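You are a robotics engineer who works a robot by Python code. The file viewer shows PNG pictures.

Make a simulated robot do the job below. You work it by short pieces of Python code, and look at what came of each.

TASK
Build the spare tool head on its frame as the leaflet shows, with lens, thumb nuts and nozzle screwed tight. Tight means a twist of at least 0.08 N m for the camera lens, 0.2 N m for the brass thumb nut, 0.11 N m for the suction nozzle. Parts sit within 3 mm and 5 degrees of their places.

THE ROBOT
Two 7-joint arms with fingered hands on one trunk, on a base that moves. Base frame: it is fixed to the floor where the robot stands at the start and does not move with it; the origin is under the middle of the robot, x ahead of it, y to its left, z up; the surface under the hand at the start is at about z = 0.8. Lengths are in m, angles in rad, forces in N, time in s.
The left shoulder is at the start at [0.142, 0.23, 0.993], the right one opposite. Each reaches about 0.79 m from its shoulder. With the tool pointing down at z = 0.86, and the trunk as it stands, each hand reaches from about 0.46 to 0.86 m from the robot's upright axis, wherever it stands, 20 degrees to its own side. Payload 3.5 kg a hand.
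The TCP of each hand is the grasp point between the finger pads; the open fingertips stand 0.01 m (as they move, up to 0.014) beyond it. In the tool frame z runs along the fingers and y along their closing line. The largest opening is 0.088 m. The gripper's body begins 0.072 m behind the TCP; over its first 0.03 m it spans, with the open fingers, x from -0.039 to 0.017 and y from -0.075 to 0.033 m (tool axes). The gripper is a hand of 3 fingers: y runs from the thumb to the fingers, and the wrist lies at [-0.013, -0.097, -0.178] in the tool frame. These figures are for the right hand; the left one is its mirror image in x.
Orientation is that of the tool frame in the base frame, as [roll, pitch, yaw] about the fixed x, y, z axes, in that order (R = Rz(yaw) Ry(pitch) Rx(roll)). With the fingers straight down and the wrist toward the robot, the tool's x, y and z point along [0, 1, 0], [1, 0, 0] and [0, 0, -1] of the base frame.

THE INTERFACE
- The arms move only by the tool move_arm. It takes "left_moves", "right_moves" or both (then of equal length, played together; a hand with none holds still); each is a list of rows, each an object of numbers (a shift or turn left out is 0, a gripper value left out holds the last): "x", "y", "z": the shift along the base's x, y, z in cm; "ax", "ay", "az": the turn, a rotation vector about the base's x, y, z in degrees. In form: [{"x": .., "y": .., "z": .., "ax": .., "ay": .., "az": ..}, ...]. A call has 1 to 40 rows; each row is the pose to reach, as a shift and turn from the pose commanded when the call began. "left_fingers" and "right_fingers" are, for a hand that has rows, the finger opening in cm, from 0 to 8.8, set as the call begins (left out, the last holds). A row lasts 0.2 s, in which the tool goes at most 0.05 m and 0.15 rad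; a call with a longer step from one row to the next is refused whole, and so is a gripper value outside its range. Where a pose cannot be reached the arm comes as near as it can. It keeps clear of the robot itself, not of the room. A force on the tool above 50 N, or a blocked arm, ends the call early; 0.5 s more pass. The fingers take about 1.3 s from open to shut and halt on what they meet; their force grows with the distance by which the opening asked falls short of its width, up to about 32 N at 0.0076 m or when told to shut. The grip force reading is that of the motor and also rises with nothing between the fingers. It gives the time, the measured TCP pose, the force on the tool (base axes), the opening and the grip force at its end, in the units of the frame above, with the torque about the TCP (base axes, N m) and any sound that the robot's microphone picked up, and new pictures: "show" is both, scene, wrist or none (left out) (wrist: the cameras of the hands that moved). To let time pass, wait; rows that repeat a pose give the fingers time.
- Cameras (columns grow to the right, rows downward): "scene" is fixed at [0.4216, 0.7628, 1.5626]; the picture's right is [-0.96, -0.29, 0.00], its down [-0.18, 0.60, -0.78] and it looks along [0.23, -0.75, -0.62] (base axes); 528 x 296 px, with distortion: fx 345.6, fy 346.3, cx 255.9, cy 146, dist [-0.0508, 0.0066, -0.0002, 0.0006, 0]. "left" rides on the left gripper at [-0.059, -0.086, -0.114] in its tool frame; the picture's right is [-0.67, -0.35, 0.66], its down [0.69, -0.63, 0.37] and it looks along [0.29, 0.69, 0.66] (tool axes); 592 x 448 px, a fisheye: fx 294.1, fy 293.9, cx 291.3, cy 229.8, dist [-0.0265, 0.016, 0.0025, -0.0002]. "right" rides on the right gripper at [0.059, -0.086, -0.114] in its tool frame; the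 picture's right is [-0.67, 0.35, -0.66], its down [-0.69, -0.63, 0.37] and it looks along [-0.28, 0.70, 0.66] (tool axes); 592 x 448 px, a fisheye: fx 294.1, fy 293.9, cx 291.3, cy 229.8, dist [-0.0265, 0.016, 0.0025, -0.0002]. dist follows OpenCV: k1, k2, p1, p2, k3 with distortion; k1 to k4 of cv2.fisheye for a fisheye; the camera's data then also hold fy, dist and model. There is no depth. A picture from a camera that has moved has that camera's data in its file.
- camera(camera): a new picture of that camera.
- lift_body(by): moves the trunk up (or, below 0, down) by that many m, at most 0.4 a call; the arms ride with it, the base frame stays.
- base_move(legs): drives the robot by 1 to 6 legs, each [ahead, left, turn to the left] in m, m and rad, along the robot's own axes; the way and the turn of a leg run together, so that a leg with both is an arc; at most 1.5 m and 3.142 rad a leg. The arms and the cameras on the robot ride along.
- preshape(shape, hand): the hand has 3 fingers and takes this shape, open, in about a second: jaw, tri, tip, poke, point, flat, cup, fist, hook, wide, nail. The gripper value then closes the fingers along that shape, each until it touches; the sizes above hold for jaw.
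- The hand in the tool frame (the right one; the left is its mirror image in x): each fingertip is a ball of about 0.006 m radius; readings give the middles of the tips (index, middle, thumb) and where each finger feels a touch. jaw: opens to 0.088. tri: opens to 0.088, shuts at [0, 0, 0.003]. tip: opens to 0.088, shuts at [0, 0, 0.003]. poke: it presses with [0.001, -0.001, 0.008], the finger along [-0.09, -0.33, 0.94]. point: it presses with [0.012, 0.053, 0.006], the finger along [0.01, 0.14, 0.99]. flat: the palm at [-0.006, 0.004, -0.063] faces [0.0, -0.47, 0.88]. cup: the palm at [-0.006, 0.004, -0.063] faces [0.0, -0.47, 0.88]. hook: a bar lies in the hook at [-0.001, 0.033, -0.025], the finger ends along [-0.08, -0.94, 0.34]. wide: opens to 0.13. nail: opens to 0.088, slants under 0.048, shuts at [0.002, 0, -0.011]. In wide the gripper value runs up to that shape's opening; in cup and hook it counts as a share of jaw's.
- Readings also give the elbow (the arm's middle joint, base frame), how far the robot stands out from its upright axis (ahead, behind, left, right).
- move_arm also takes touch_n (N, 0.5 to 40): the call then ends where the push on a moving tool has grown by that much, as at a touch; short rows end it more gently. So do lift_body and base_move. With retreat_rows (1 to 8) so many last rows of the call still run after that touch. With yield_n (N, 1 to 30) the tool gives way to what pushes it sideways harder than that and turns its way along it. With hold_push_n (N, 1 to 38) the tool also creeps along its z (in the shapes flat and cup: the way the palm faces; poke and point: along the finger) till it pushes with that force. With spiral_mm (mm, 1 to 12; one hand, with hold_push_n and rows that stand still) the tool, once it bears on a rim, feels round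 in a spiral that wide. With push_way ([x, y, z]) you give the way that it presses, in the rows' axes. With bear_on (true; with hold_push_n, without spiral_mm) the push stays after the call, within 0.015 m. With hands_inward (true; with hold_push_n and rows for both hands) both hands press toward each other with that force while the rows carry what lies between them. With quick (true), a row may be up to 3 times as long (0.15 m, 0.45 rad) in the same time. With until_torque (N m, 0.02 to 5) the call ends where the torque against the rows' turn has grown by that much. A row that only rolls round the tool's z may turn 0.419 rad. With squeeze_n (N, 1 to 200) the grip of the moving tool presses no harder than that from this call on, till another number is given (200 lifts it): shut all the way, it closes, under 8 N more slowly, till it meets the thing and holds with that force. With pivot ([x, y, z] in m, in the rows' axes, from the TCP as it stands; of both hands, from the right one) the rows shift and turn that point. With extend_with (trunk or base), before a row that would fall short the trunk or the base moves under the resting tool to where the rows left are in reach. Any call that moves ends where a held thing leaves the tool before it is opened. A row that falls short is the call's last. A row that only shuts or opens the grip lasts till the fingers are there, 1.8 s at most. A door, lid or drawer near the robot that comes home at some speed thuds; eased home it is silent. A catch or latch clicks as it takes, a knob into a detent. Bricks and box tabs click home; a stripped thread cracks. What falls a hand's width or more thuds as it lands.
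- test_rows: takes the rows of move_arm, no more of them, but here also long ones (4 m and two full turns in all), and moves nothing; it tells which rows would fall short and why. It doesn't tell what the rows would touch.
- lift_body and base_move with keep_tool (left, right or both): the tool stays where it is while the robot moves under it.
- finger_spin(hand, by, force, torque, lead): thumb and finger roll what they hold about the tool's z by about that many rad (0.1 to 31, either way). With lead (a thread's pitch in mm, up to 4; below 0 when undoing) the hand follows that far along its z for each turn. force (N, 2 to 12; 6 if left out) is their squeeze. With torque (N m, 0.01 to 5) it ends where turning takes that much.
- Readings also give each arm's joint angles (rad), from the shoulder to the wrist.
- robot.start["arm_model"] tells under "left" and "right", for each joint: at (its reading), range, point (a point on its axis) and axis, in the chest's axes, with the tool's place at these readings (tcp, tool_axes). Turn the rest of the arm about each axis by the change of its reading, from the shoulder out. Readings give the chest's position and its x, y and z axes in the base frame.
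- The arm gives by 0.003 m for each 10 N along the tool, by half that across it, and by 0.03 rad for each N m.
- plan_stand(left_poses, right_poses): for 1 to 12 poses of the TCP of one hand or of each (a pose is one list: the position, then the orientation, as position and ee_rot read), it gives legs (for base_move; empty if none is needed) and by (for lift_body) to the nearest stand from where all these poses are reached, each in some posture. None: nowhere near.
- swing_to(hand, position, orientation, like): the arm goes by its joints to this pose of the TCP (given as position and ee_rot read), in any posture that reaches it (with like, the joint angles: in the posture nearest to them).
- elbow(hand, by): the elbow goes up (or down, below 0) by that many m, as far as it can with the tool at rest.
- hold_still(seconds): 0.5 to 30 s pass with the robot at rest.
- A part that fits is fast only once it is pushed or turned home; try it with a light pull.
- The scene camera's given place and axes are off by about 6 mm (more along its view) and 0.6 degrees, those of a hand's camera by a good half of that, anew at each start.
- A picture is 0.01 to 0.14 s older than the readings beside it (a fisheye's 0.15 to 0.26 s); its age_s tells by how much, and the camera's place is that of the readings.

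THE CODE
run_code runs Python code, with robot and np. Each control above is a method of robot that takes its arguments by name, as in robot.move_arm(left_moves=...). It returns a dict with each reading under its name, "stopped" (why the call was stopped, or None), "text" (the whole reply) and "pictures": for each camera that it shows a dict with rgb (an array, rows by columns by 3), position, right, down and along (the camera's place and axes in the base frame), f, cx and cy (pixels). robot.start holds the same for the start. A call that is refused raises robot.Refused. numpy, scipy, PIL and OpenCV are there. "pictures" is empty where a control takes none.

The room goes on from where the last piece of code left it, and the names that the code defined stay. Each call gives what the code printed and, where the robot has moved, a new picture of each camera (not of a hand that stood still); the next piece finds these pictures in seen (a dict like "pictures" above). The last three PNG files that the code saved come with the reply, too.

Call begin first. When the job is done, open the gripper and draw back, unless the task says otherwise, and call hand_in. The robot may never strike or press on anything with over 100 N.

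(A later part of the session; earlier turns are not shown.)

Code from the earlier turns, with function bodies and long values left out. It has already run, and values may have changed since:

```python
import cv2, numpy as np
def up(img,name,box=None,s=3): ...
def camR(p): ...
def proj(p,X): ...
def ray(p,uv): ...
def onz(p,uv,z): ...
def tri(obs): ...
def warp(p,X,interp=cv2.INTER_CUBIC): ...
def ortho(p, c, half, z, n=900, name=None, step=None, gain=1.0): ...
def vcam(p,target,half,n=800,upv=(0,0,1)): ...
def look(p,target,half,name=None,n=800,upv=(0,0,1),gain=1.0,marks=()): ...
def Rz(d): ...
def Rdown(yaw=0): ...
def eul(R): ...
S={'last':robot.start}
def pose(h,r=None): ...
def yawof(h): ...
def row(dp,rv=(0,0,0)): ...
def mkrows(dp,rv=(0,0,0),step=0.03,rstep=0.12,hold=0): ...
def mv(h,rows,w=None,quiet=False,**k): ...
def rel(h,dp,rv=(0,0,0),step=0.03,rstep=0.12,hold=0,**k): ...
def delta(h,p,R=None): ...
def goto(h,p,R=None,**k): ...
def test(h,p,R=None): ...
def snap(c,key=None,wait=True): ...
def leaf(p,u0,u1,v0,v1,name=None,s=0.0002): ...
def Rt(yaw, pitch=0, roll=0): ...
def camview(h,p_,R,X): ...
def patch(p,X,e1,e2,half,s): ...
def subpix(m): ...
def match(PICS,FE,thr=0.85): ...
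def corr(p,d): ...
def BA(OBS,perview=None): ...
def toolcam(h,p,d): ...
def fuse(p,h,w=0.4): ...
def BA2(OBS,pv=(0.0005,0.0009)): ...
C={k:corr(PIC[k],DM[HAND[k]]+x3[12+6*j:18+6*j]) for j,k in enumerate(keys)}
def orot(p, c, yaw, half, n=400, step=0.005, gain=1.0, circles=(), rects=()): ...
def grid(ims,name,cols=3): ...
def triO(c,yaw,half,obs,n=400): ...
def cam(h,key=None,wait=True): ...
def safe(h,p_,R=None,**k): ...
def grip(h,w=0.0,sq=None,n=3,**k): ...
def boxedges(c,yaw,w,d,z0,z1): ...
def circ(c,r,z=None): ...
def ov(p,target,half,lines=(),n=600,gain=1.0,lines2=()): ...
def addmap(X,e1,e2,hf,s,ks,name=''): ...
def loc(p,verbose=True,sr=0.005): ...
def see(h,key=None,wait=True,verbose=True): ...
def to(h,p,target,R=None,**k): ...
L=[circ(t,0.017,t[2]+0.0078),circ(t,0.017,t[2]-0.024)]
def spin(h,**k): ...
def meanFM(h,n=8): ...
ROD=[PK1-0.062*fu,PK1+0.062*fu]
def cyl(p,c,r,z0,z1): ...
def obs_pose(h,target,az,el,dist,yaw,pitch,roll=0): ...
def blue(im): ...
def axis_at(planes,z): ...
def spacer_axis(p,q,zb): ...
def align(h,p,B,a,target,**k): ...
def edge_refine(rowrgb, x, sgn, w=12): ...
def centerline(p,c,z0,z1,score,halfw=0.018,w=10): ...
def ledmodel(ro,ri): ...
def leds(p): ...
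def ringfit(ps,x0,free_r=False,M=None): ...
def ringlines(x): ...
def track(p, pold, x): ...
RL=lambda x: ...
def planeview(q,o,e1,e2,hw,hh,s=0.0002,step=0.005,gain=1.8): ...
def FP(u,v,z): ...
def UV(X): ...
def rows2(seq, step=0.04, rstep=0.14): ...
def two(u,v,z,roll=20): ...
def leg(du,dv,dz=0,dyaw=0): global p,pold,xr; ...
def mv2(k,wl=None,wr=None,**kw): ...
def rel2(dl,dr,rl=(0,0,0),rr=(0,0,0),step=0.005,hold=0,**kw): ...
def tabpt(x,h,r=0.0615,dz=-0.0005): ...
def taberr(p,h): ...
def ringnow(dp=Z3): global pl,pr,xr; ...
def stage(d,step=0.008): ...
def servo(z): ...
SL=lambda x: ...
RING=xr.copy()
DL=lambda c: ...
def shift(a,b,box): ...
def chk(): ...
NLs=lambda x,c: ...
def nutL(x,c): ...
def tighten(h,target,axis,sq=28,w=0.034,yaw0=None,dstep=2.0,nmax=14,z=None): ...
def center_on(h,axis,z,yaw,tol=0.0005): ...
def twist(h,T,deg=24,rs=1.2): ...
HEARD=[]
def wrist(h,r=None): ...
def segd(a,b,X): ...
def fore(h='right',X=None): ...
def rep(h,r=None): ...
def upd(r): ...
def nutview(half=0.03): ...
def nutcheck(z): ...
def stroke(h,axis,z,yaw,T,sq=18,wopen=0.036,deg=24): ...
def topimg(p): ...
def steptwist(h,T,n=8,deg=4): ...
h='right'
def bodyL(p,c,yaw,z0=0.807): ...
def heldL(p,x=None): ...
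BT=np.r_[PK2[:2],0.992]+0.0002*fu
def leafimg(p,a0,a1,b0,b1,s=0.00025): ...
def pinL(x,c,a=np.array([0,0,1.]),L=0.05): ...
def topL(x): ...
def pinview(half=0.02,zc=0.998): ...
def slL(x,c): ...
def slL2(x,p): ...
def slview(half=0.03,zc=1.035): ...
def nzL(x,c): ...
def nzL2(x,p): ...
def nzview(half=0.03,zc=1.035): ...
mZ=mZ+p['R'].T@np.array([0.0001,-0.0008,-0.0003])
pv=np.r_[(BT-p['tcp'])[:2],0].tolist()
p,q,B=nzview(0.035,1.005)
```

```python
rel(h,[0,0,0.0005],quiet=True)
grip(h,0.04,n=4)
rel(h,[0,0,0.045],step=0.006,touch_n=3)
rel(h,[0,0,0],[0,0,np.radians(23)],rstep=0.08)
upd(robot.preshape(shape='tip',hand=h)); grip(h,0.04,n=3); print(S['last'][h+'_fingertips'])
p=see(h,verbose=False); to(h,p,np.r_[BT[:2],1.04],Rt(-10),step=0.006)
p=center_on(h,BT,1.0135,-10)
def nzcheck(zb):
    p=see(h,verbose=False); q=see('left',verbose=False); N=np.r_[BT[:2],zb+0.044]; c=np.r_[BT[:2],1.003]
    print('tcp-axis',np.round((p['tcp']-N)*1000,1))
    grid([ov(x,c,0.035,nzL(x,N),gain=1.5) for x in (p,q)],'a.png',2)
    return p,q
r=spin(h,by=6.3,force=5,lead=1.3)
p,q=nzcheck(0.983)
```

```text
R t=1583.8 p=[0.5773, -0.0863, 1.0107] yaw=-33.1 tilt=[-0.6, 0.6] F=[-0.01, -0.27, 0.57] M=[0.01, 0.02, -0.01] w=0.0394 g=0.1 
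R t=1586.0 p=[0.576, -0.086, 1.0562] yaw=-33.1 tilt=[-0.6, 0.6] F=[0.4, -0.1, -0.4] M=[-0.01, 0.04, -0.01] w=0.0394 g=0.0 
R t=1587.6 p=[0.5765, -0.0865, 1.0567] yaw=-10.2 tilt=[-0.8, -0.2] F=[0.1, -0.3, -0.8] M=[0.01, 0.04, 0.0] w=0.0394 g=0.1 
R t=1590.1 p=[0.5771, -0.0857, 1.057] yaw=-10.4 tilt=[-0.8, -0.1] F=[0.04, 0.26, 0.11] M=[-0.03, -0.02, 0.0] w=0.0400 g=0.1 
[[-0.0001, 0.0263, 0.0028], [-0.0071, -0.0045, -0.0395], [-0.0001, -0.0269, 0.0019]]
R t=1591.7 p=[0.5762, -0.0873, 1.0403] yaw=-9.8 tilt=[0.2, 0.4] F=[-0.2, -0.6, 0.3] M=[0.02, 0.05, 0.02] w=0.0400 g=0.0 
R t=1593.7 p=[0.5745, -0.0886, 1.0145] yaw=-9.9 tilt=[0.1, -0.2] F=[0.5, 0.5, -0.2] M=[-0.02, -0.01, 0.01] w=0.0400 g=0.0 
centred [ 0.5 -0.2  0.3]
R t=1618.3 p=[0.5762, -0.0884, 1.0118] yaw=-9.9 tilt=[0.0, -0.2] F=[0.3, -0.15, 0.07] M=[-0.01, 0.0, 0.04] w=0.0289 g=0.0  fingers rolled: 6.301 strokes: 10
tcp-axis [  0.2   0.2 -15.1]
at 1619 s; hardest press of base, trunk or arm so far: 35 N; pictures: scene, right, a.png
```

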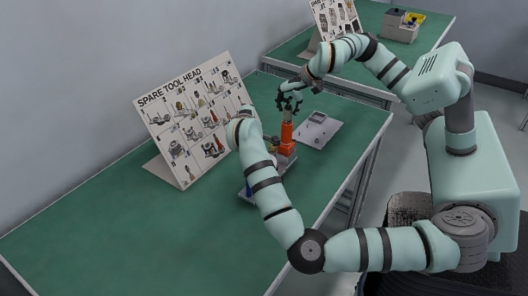

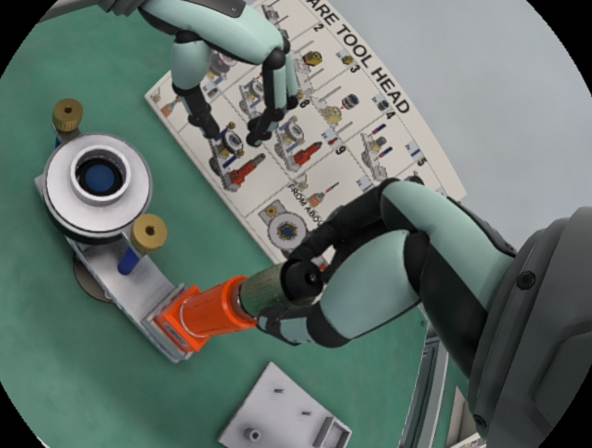

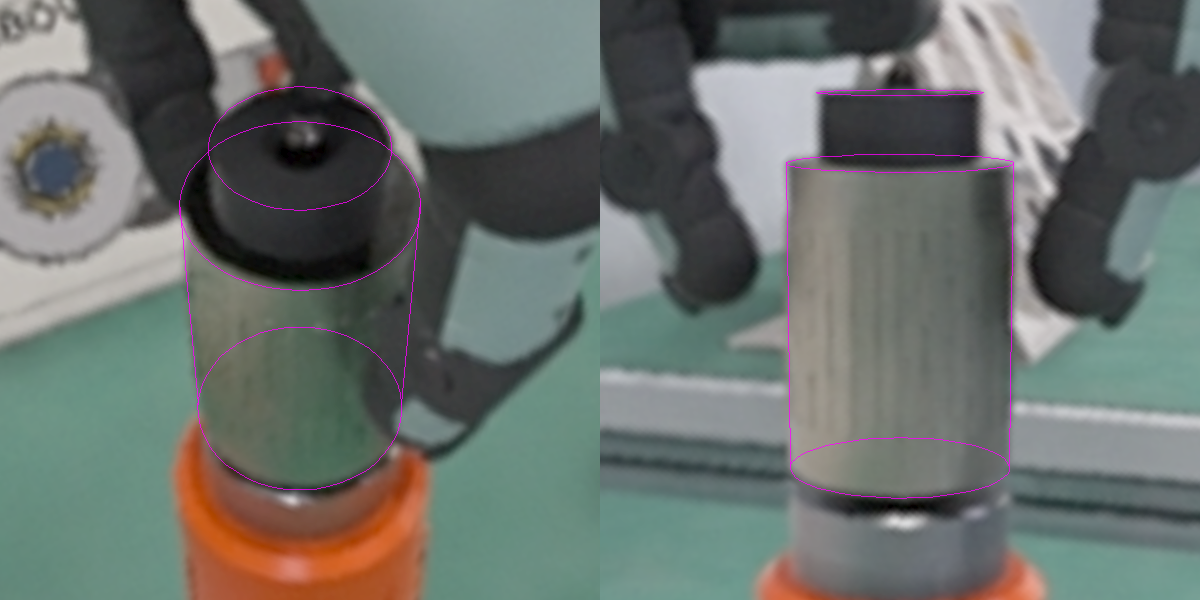

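```python
print(S['last'][h+'_fingertips'])
p=center_on(h,BT,1.016,-10)
r=spin(h,by=6.3,force=5,lead=1.0)
print(S['last'][h+'_fingertips'])
p,q=nzcheck(0.9815)
```

```text
[[0.0007, 0.0214, 0.0029], [-0.0067, -0.0033, -0.0405], [-0.001, -0.0222, 0.0036]]
R t=1620.5 p=[0.5755, -0.0876, 1.0151] yaw=-9.9 tilt=[0.0, -0.3] F=[-0.5, -0.3, -0.8] M=[-0.03, -0.02, 0.01] w=0.0298 g=0.1 
centred [-0.1 -0.4 -0.5]
R t=1644.4 p=[0.5758, -0.0872, 1.0164] yaw=-9.9 tilt=[0.0, -0.2] F=[-0.49, 0.05, 0.18] M=[0.0, 0.02, 0.01] w=0.0291 g=0.1  fingers rolled: 6.248 strokes: 10
[[0.0071, 0.0202, 0.0029], [-0.0076, -0.0027, -0.0409], [-0.0067, -0.021, 0.0033]]
tcp-axis [-0.1  0.5 -9.8]
at 1645 s; hardest press of base, trunk or arm so far: 35 N; pictures: scene, right, a.png
```

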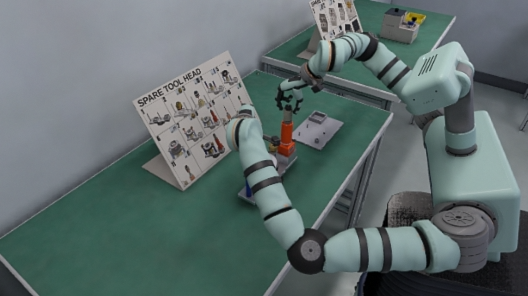

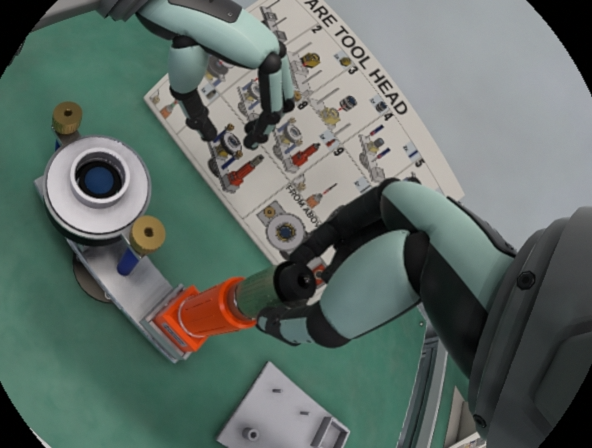

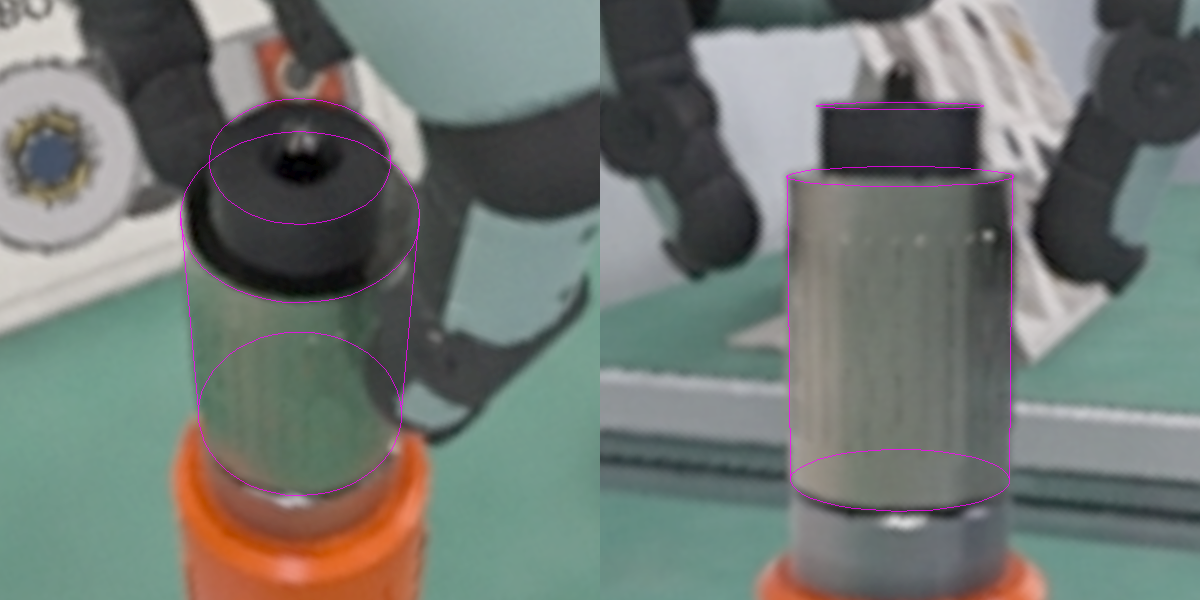

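```python
p=center_on(h,BT,1.0145,-10)
r=spin(h,by=8,force=6,lead=0.8,torque=0.04)
p,q=nzcheck(0.980)
```

```text
R t=1646.5 p=[0.575, -0.0875, 1.0141] yaw=-10.4 tilt=[0.0, 0.3] F=[-1.0, 0.4, -0.8] M=[0.01, 0.02, -0.01] w=0.0311 g=0.1 
centred [-0.1  0.3  0.1]
R t=1665.8 p=[0.5737, -0.0879, 1.014] yaw=-10.4 tilt=[-0.1, 0.5] F=[-0.56, -0.09, 0.01] M=[0.01, 0.03, -0.01] w=0.0296 g=0.1  fingers rolled: 5.568 strokes: 8 stopped: the twist at the wrist rose to the torque asked for
tcp-axis [ -0.2  -0.6 -10. ]
at 1667 s; hardest press of base, trunk or arm so far: 35 N; pictures: scene, a.png
```

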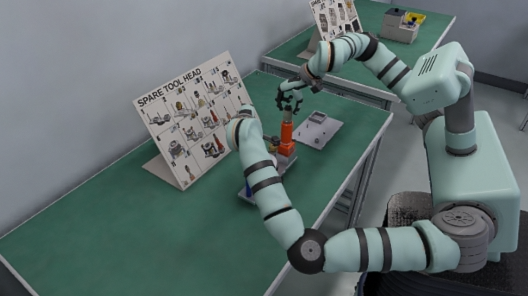

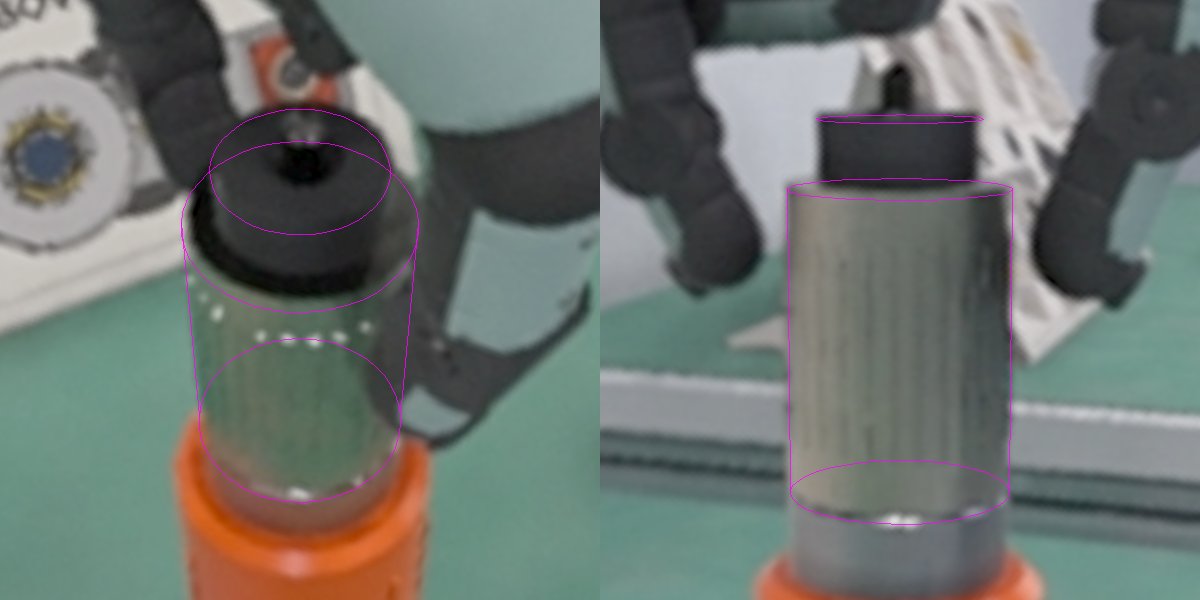

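```python
AX=BT+[0.0003,-0.0007,0]
grip(h,0.04,n=3)
rel(h,[0,0,0.045],step=0.006,touch_n=3)
upd(robot.preshape(shape='tri',hand=h)); grip(h,0.04,n=3)
p=see(h,verbose=False); to(h,p,np.r_[AX[:2],1.04],Rt(12),step=0.006,rstep=0.08)
p=center_on(h,AX,1.008,12)
print('bias',meanFM(h,5))
grip(h,0.0,sq=17,n=10); print(meanFM(h,4),S['last'][h+'_grasp_force'],S['last'][h+'_fingertips'])
o=steptwist(h,0.15,n=11,deg=4)
p,q=nzcheck(0.980)
```

```text
R t=1668.0 p=[0.5737, -0.088, 1.0139] yaw=-10.4 tilt=[-0.1, 0.5] F=[0.13, 0.01, -0.25] M=[0.02, 0.02, 0.04] w=0.0386 g=0.2 
R t=1670.2 p=[0.5756, -0.0879, 1.059] yaw=-10.4 tilt=[-0.1, 0.5] F=[0.0, 0.5, 0.0] M=[0.01, -0.01, -0.04] w=0.0386 g=0.0 
R t=1673.2 p=[0.5757, -0.0881, 1.0586] yaw=-10.4 tilt=[-0.1, 0.5] F=[0.0, 0.02, -0.06] M=[0.0, -0.01, 0.03] w=0.0392 g=0.0 
R t=1675.0 p=[0.5761, -0.0886, 1.041] yaw=12.4 tilt=[0.0, -0.4] F=[0.4, 0.4, 0.6] M=[0.04, 0.01, 0.0] w=0.0394 g=0.1 
R t=1677.2 p=[0.5761, -0.0884, 1.0079] yaw=11.8 tilt=[0.3, 0.4] F=[-0.4, 0.2, -0.5] M=[0.01, -0.04, -0.01] w=0.0394 g=0.1 
centred [-0.2  0.5 -0.3]
bias (array([0.08, 0.05, 0.08]), array([0.01, 0.01, 0.01]))
R t=1683.0 p=[0.5759, -0.0885, 1.0082] yaw=11.9 tilt=[0.3, 0.3] F=[-0.29, -0.1, 0.14] M=[0.0, -0.03, 0.03] w=0.0178 g=11.9 [[0.0057, 0.0121, 0.0023], [-0.0049, 0.0107, 0.0029], [-0.0003, -0.0137, 0.0035]]
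(array([-0.33, -0.27, -0.08]), array([-0.012, -0.023,  0.002])) 12.5 [[0.0062, 0.0152, 0.0032], [-0.0072, 0.0138, 0.003], [0.0, -0.0165, 0.002]]
0 F [-0.38 -0.62  0.22] M [ 0.013 -0.047  0.047] g 16.7 thumb [-0.0006, -0.0173, 0.0035]
1 F [-0.6   0.86  0.72] M [ 0.01  -0.027  0.143] g 16.8 thumb [0.0003, -0.0168, 0.0032]
2 F [-0.27 -0.63  0.02] M [0.017 0.023 0.113] g 17.5 thumb [0.0003, -0.0168, 0.0032]
3 F [-1.06  0.8   0.27] M [0.017 0.023 0.15 ] g 17.0 thumb [-0.0007, -0.0173, 0.0023]
tcp-axis [  0.1  -1.  -15.8]
at 1696 s; hardest press of base, trunk or arm so far: 35 N; pictures: scene, right, a.png
```

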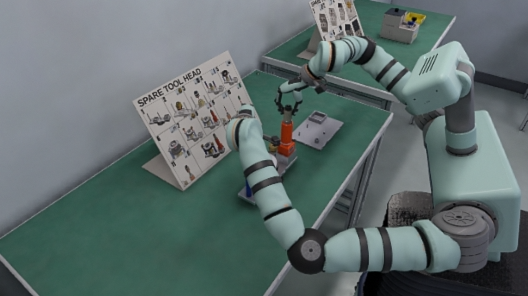

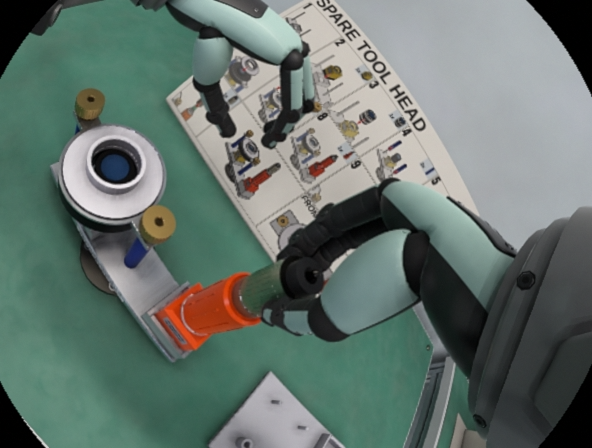

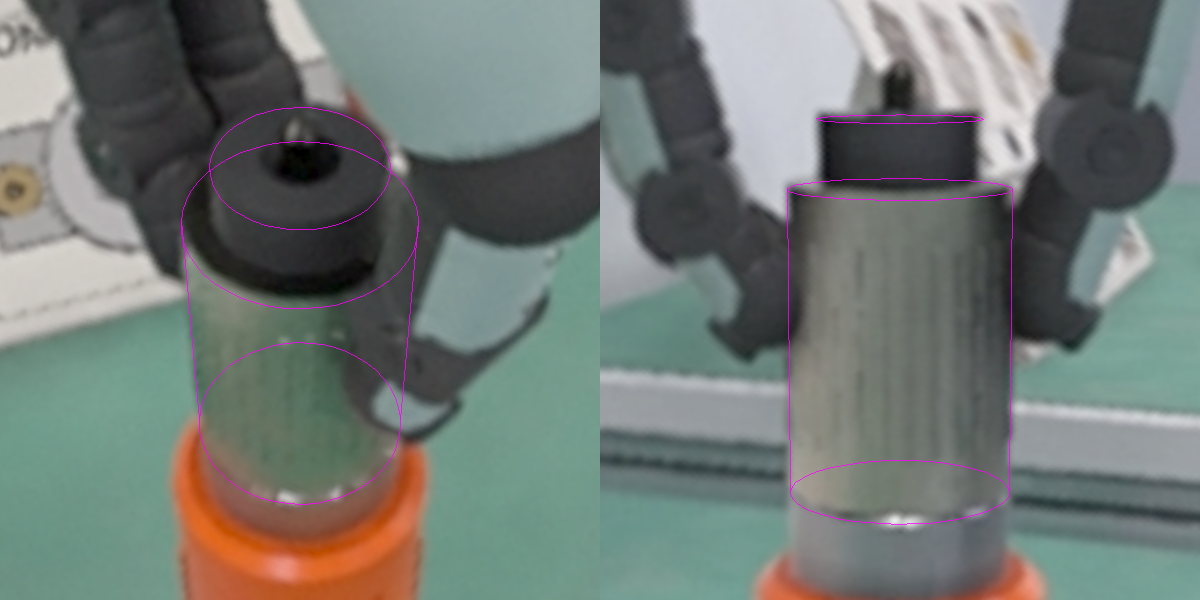

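```python
F,M=meanFM(h,8); print(F,M)
for i in range(6):
    if M[2]>=0.155: break
    rel(h,[0,0,0],[0,0,np.radians(-3)],rstep=np.radians(1.0),quiet=True)
    F,M=meanFM(h,8); print(i,F,M,S['last'][h+'_fingertips'][2],S['last'][h+'_grasp_force'])
    if abs(S['last'][h+'_fingertips'][2][0])>0.004: break
print(HEARD)
```

```text
[-0.85  0.65  0.1 ] [ 0.005 -0.003  0.158]
[(873.0, 'heard: snap'), (1439.6, 'heard: snap')]
at 1700 s; hardest press of base, trunk or arm so far: 35 N; pictures: scene
```

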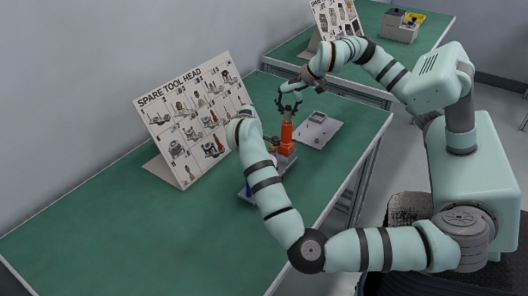

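```python
grip(h,0.042,n=4)
print('free',meanFM(h,4))
rel(h,[0,0,0.055],step=0.006,touch_n=3)
p=see(h,'f1'); q=see('left','f1l')
N=np.r_[AX[:2],1.024]
grid([ov(x,np.r_[BT[:2],0.93],0.12,bodyL(x,AX,-18,0.831)+nzL(x,N),n=800,gain=1.2) for x in (p,q)],'a.png',2)
```

```text
R t=1701.7 p=[0.5764, -0.088, 1.0085] yaw=-4.0 tilt=[0.2, 0.1] F=[-0.38, -0.03, -0.33] M=[0.02, 0.02, -0.01] w=0.0419 g=0.1 
free (array([ 0.08,  0.01, -0.14]), array([-0.005,  0.   ,  0.   ]))
R t=1706.4 p=[0.5737, -0.0893, 1.0638] yaw=-4.0 tilt=[0.2, 0.1] F=[-0.6, 0.3, -0.5] M=[-0.03, -0.05, 0.05] w=0.0419 g=0.1 
loc n=16 rms=0.05 shift=[-0.1  0.1  0.3] sd=0.31 tcp=[ 0.5746 -0.0893  1.063 ]
loc n=13 rms=0.10 shift=[1.1 0.5 0.5] sd=0.35 tcp=[ 0.6757 -0.0178  0.9884]
at 1707 s; hardest press of base, trunk or arm so far: 35 N; pictures: scene, right, a.png
```

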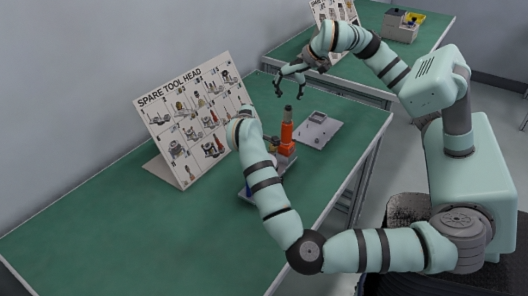

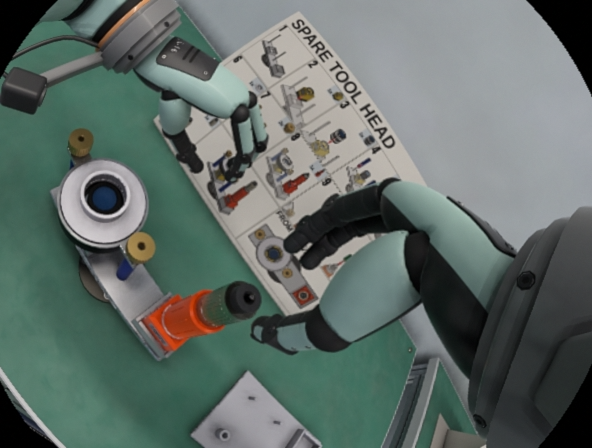

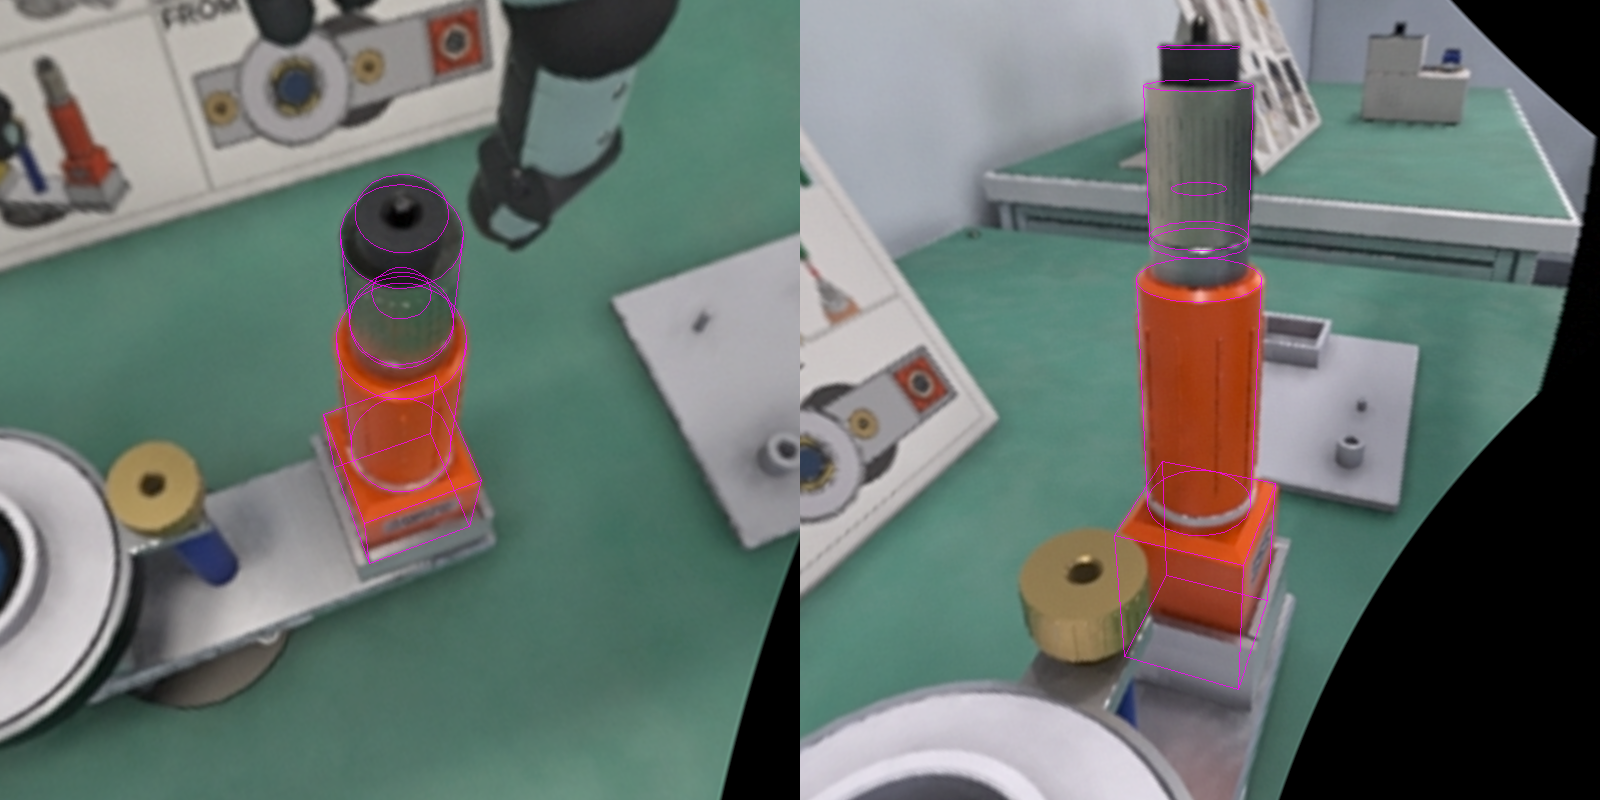

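```python
yawim=orot(p,np.r_[AX[:2],0.888],-18,0.035,500,rects=[(0.042,0.042)])
rel('right',[0,0,0.03])
safe('right',[0.50,-0.33,1.06],Rt(0),step=0.025)
rel('left',[0.01,0.06,0.04],step=0.015)
safe('left',[0.70,0.2,1.02],Rt(-70,-33),step=0.02)
Tg=np.r_[RING[:2],0.915]
P_,R_=obs_pose('left',Tg,-100,12,0.30,-70,-33); print(P_)
safe('left',P_,R_,step=0.015)
q=see('left','f2l')
L=nutL(q,np.r_[ROD[0][:2],0.932])+nutL(q,np.r_[ROD[1][:2],0.932])+[circ(RING,0.025,0.9235)]
grid([ov(q,np.r_[RING[:2],0.89],0.09,L,n=900,gain=1.2)],'a.png',1)
grid([yawim],'b.png',1)
print(HEARD)
```

```text
R t=1708.1 p=[0.5747, -0.0874, 1.0925] yaw=-4.0 tilt=[0.2, 0.1] F=[0.8, -0.5, 0.2] M=[0.01, 0.01, -0.02] w=0.0419 g=0.1 
R t=1710.9 p=[0.5007, -0.3304, 1.0582] yaw=-0.1 tilt=[-0.2, -0.1] F=[-0.6, -0.3, 0.5] M=[0.04, 0.02, -0.03] w=0.0416 g=0.1 
L t=1712.5 p=[0.6851, 0.0397, 1.0292] yaw=-70.0 tilt=[-31.2, -11.3] F=[0.3, 1.0, 0.1] M=[0.03, 0.04, 0.02] w=0.0196 g=0.0 
L t=1715.2 p=[0.7009, 0.2012, 1.0189] yaw=-69.9 tilt=[-31.2, -11.3] F=[-0.4, 0.4, -0.3] M=[-0.03, 0.0, 0.03] w=0.0196 g=0.0 
[0.76973004 0.22647376 0.92860402]
Traceback (most recent call last):
  File "code178", line 8, in <module>
    safe('left',P_,R_,step=0.015)
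    ~~~~^^^^^^^^^^^^^^^^^^^^^^^^^
  File "code19", line 17, in safe
    if not t.startswith('every row'): raise Exception(t)
                                      ^^^^^^^^^^^^^^^^^^
Exception: left hand would fall short: row 3 (row 3: the arm is stretched; short by 0.017 m and 0.0 rad; the last pose is in reach with the trunk moved by -0.05 m; with extend_with the robot looks for a place from which the rows are in reach)
left fingertips at the last pose, as now bent (base frame): [[0.768, 0.209, 0.935], [0.781, 0.214, 0.935], [0.765, 0.238, 0.919]]
at 1715 s; hardest press of base, trunk or arm so far: 35 N; pictures: scene, right, left
```

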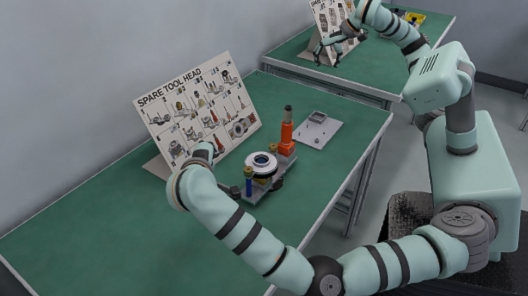

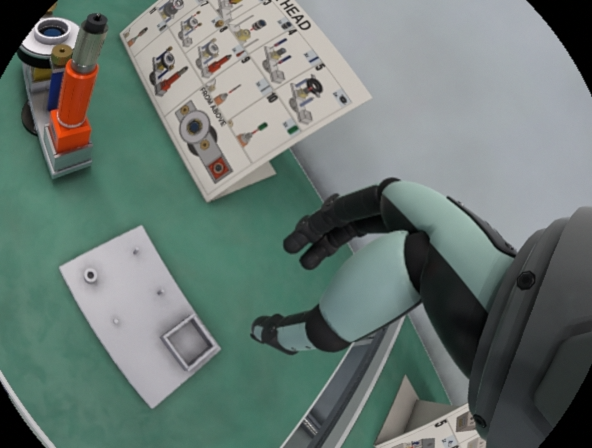

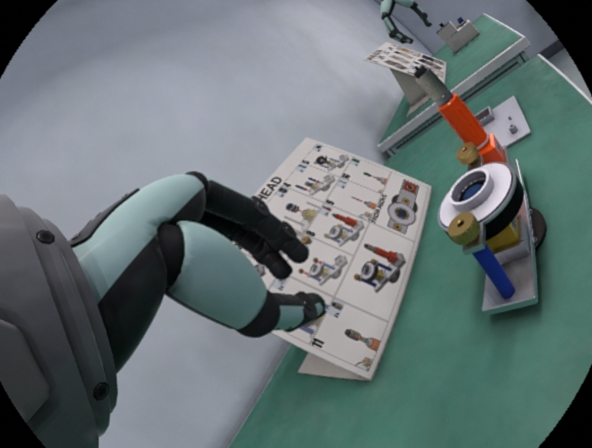

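```python
safe('left',[0.735,0.175,0.952],Rt(-70,-33),step=0.015)
q=see('left','f2l')
L=nutL(q,np.r_[ROD[0][:2],0.932])+nutL(q,np.r_[ROD[1][:2],0.932])+[circ(RING,0.025,0.9235)]
grid([ov(q,np.r_[RING[:2],0.89],0.09,L,n=900,gain=1.2)],'a.png',1)
grid([yawim],'b.png',1)
print(HEARD)
```

```text
L t=1717.0 p=[0.7341, 0.1725, 0.9527] yaw=-70.0 tilt=[-31.2, -11.3] F=[-0.3, 0.6, 1.0] M=[-0.01, 0.01, 0.03] w=0.0196 g=0.0 
loc n=20 rms=0.29 shift=[ 0.4  0.  -0.3] sd=0.33 tcp=[0.7355 0.1746 0.9513]
[(873.0, 'heard: snap'), (1439.6, 'heard: snap')]
at 1717 s; hardest press of base, trunk or arm so far: 35 N; pictures: scene, left, a.png, b.png
```

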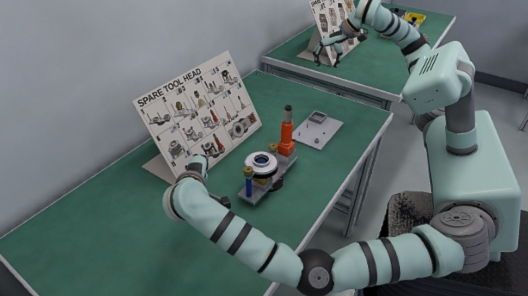

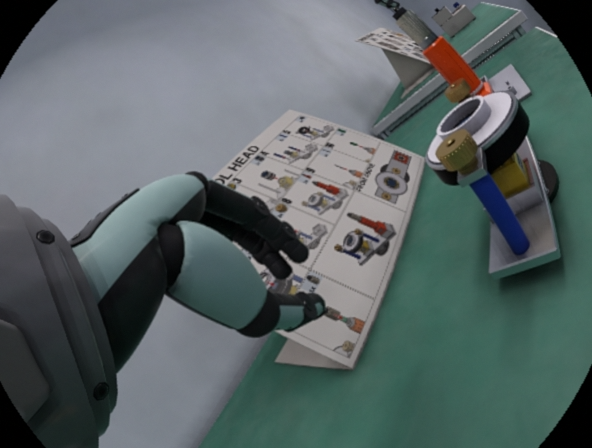

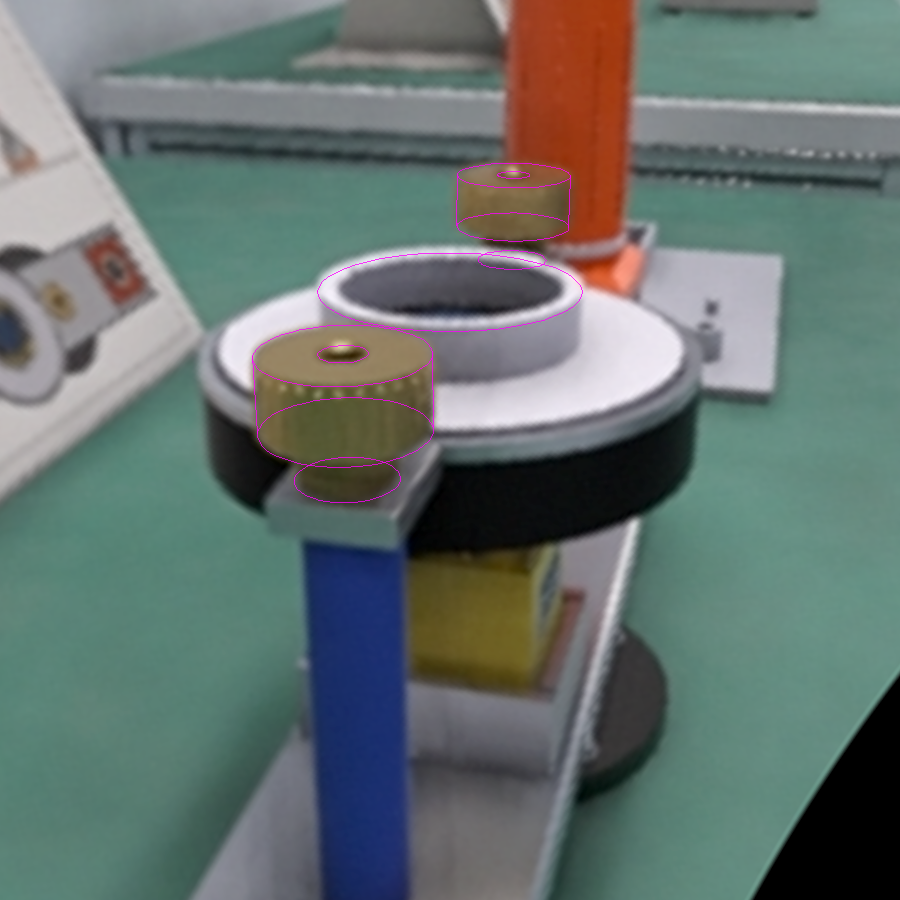

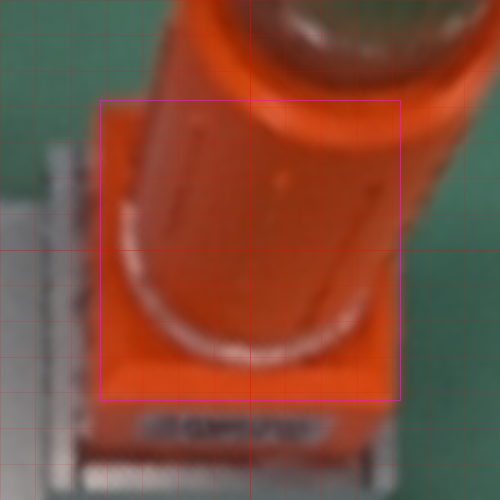

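```python
Ld=[circ(RING,0.025,0.9235),circ(RING,0.044,0.9135)]
grid([ov(x,np.r_[RING[:2],0.915],0.055,Ld,n=700,gain=1.0) for x in (C['n2l'],C['f2l'])],'a.png',2)
rel('left',[0,0.02,0.07],step=0.02)
safe('left',[0.56,0.33,1.05],Rt(0),step=0.025,rstep=0.08)
grip('left',0.08,n=4); grip('right',0.08,n=4)
print(HEARD); print(S['last']['text'][-300:])
```

```text
L t=1718.8 p=[0.735, 0.1936, 1.0218] yaw=-70.0 tilt=[-31.2, -11.3] F=[0.3, 0.4, -0.1] M=[0.02, 0.0, -0.02] w=0.0196 g=0.0 
L t=1722.6 p=[0.5578, 0.3317, 1.0511] yaw=-0.0 tilt=[0.4, 0.2] F=[0.6, 0.4, -0.3] M=[-0.01, 0.0, 0.03] w=0.0196 g=0.1 
L t=1724.3 p=[0.558, 0.3315, 1.0512] yaw=-0.2 tilt=[0.4, 0.2] F=[0.12, 0.14, -0.05] M=[-0.02, -0.02, -0.01] w=0.0806 g=0.1 
R t=1725.9 p=[0.4993, -0.3324, 1.0587] yaw=-0.1 tilt=[-0.3, -0.1] F=[-0.09, -0.06, -0.03] M=[-0.01, -0.03, 0.01] w=0.0803 g=0.1 
[(873.0, 'heard: snap'), (1439.6, 'heard: snap')]
runk travel left (down, up): [-0.077, 0.378]
robot x, y, heading: [-0.0001, -0.0026, 0.0]
stands out: [0.622, 0.244, 0.558, 0.577]
chest position: [0.0835, 0.0009, 0.9816]
chest axes: [[0.9302, 0.0, -0.3671], [0.0, 1.0, 0.0001], [0.3671, 0.0, 0.9302]]
hardest press of base, trunk or arm so far: 35 N
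at 1726 s; hardest press of base, trunk or arm so far: 35 N; pictures: scene, right, left, a.png
```

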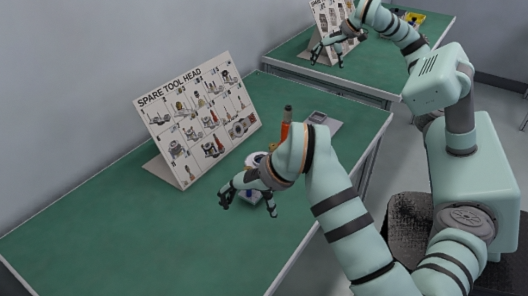

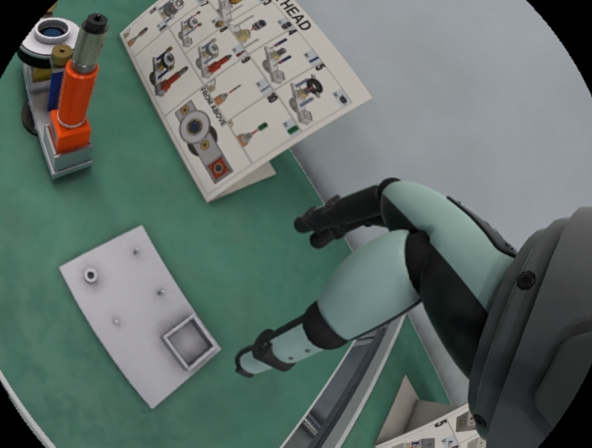

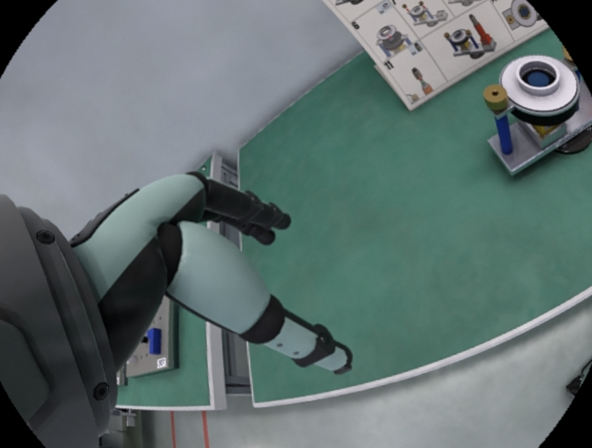

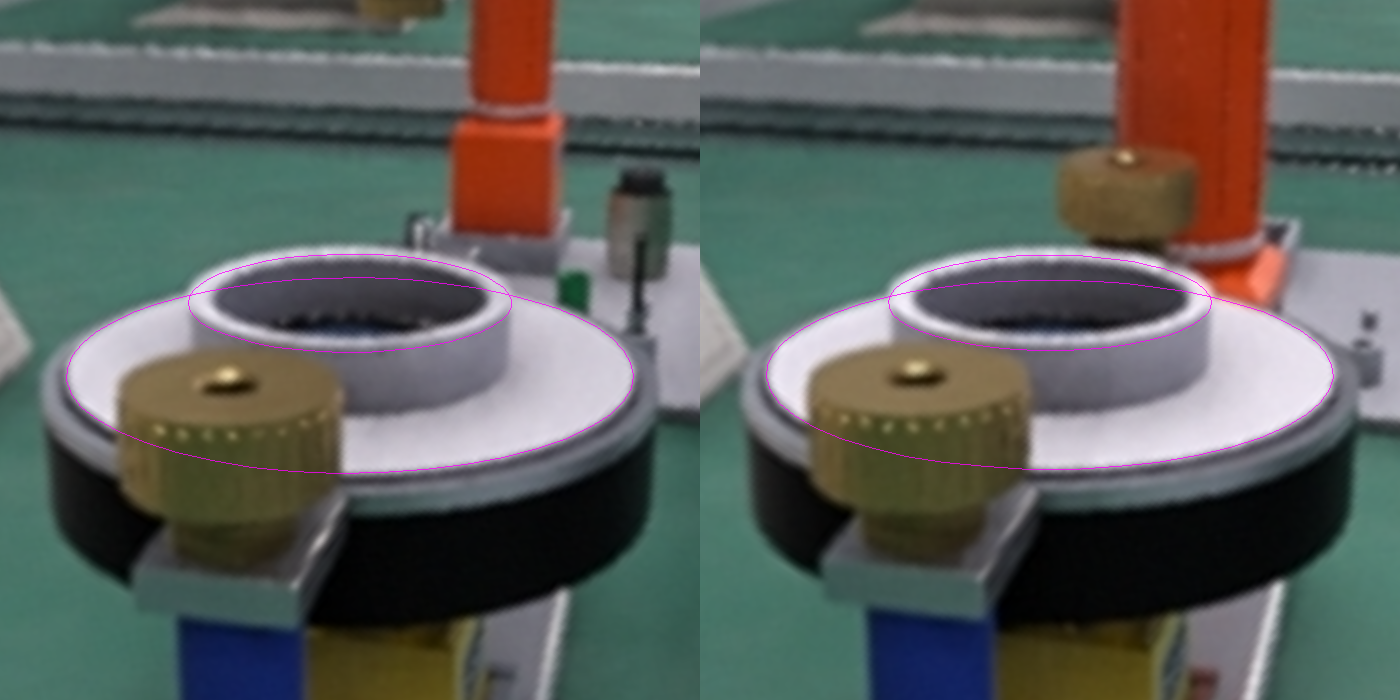

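Request:
hand_in()

```text
Handed in.
```

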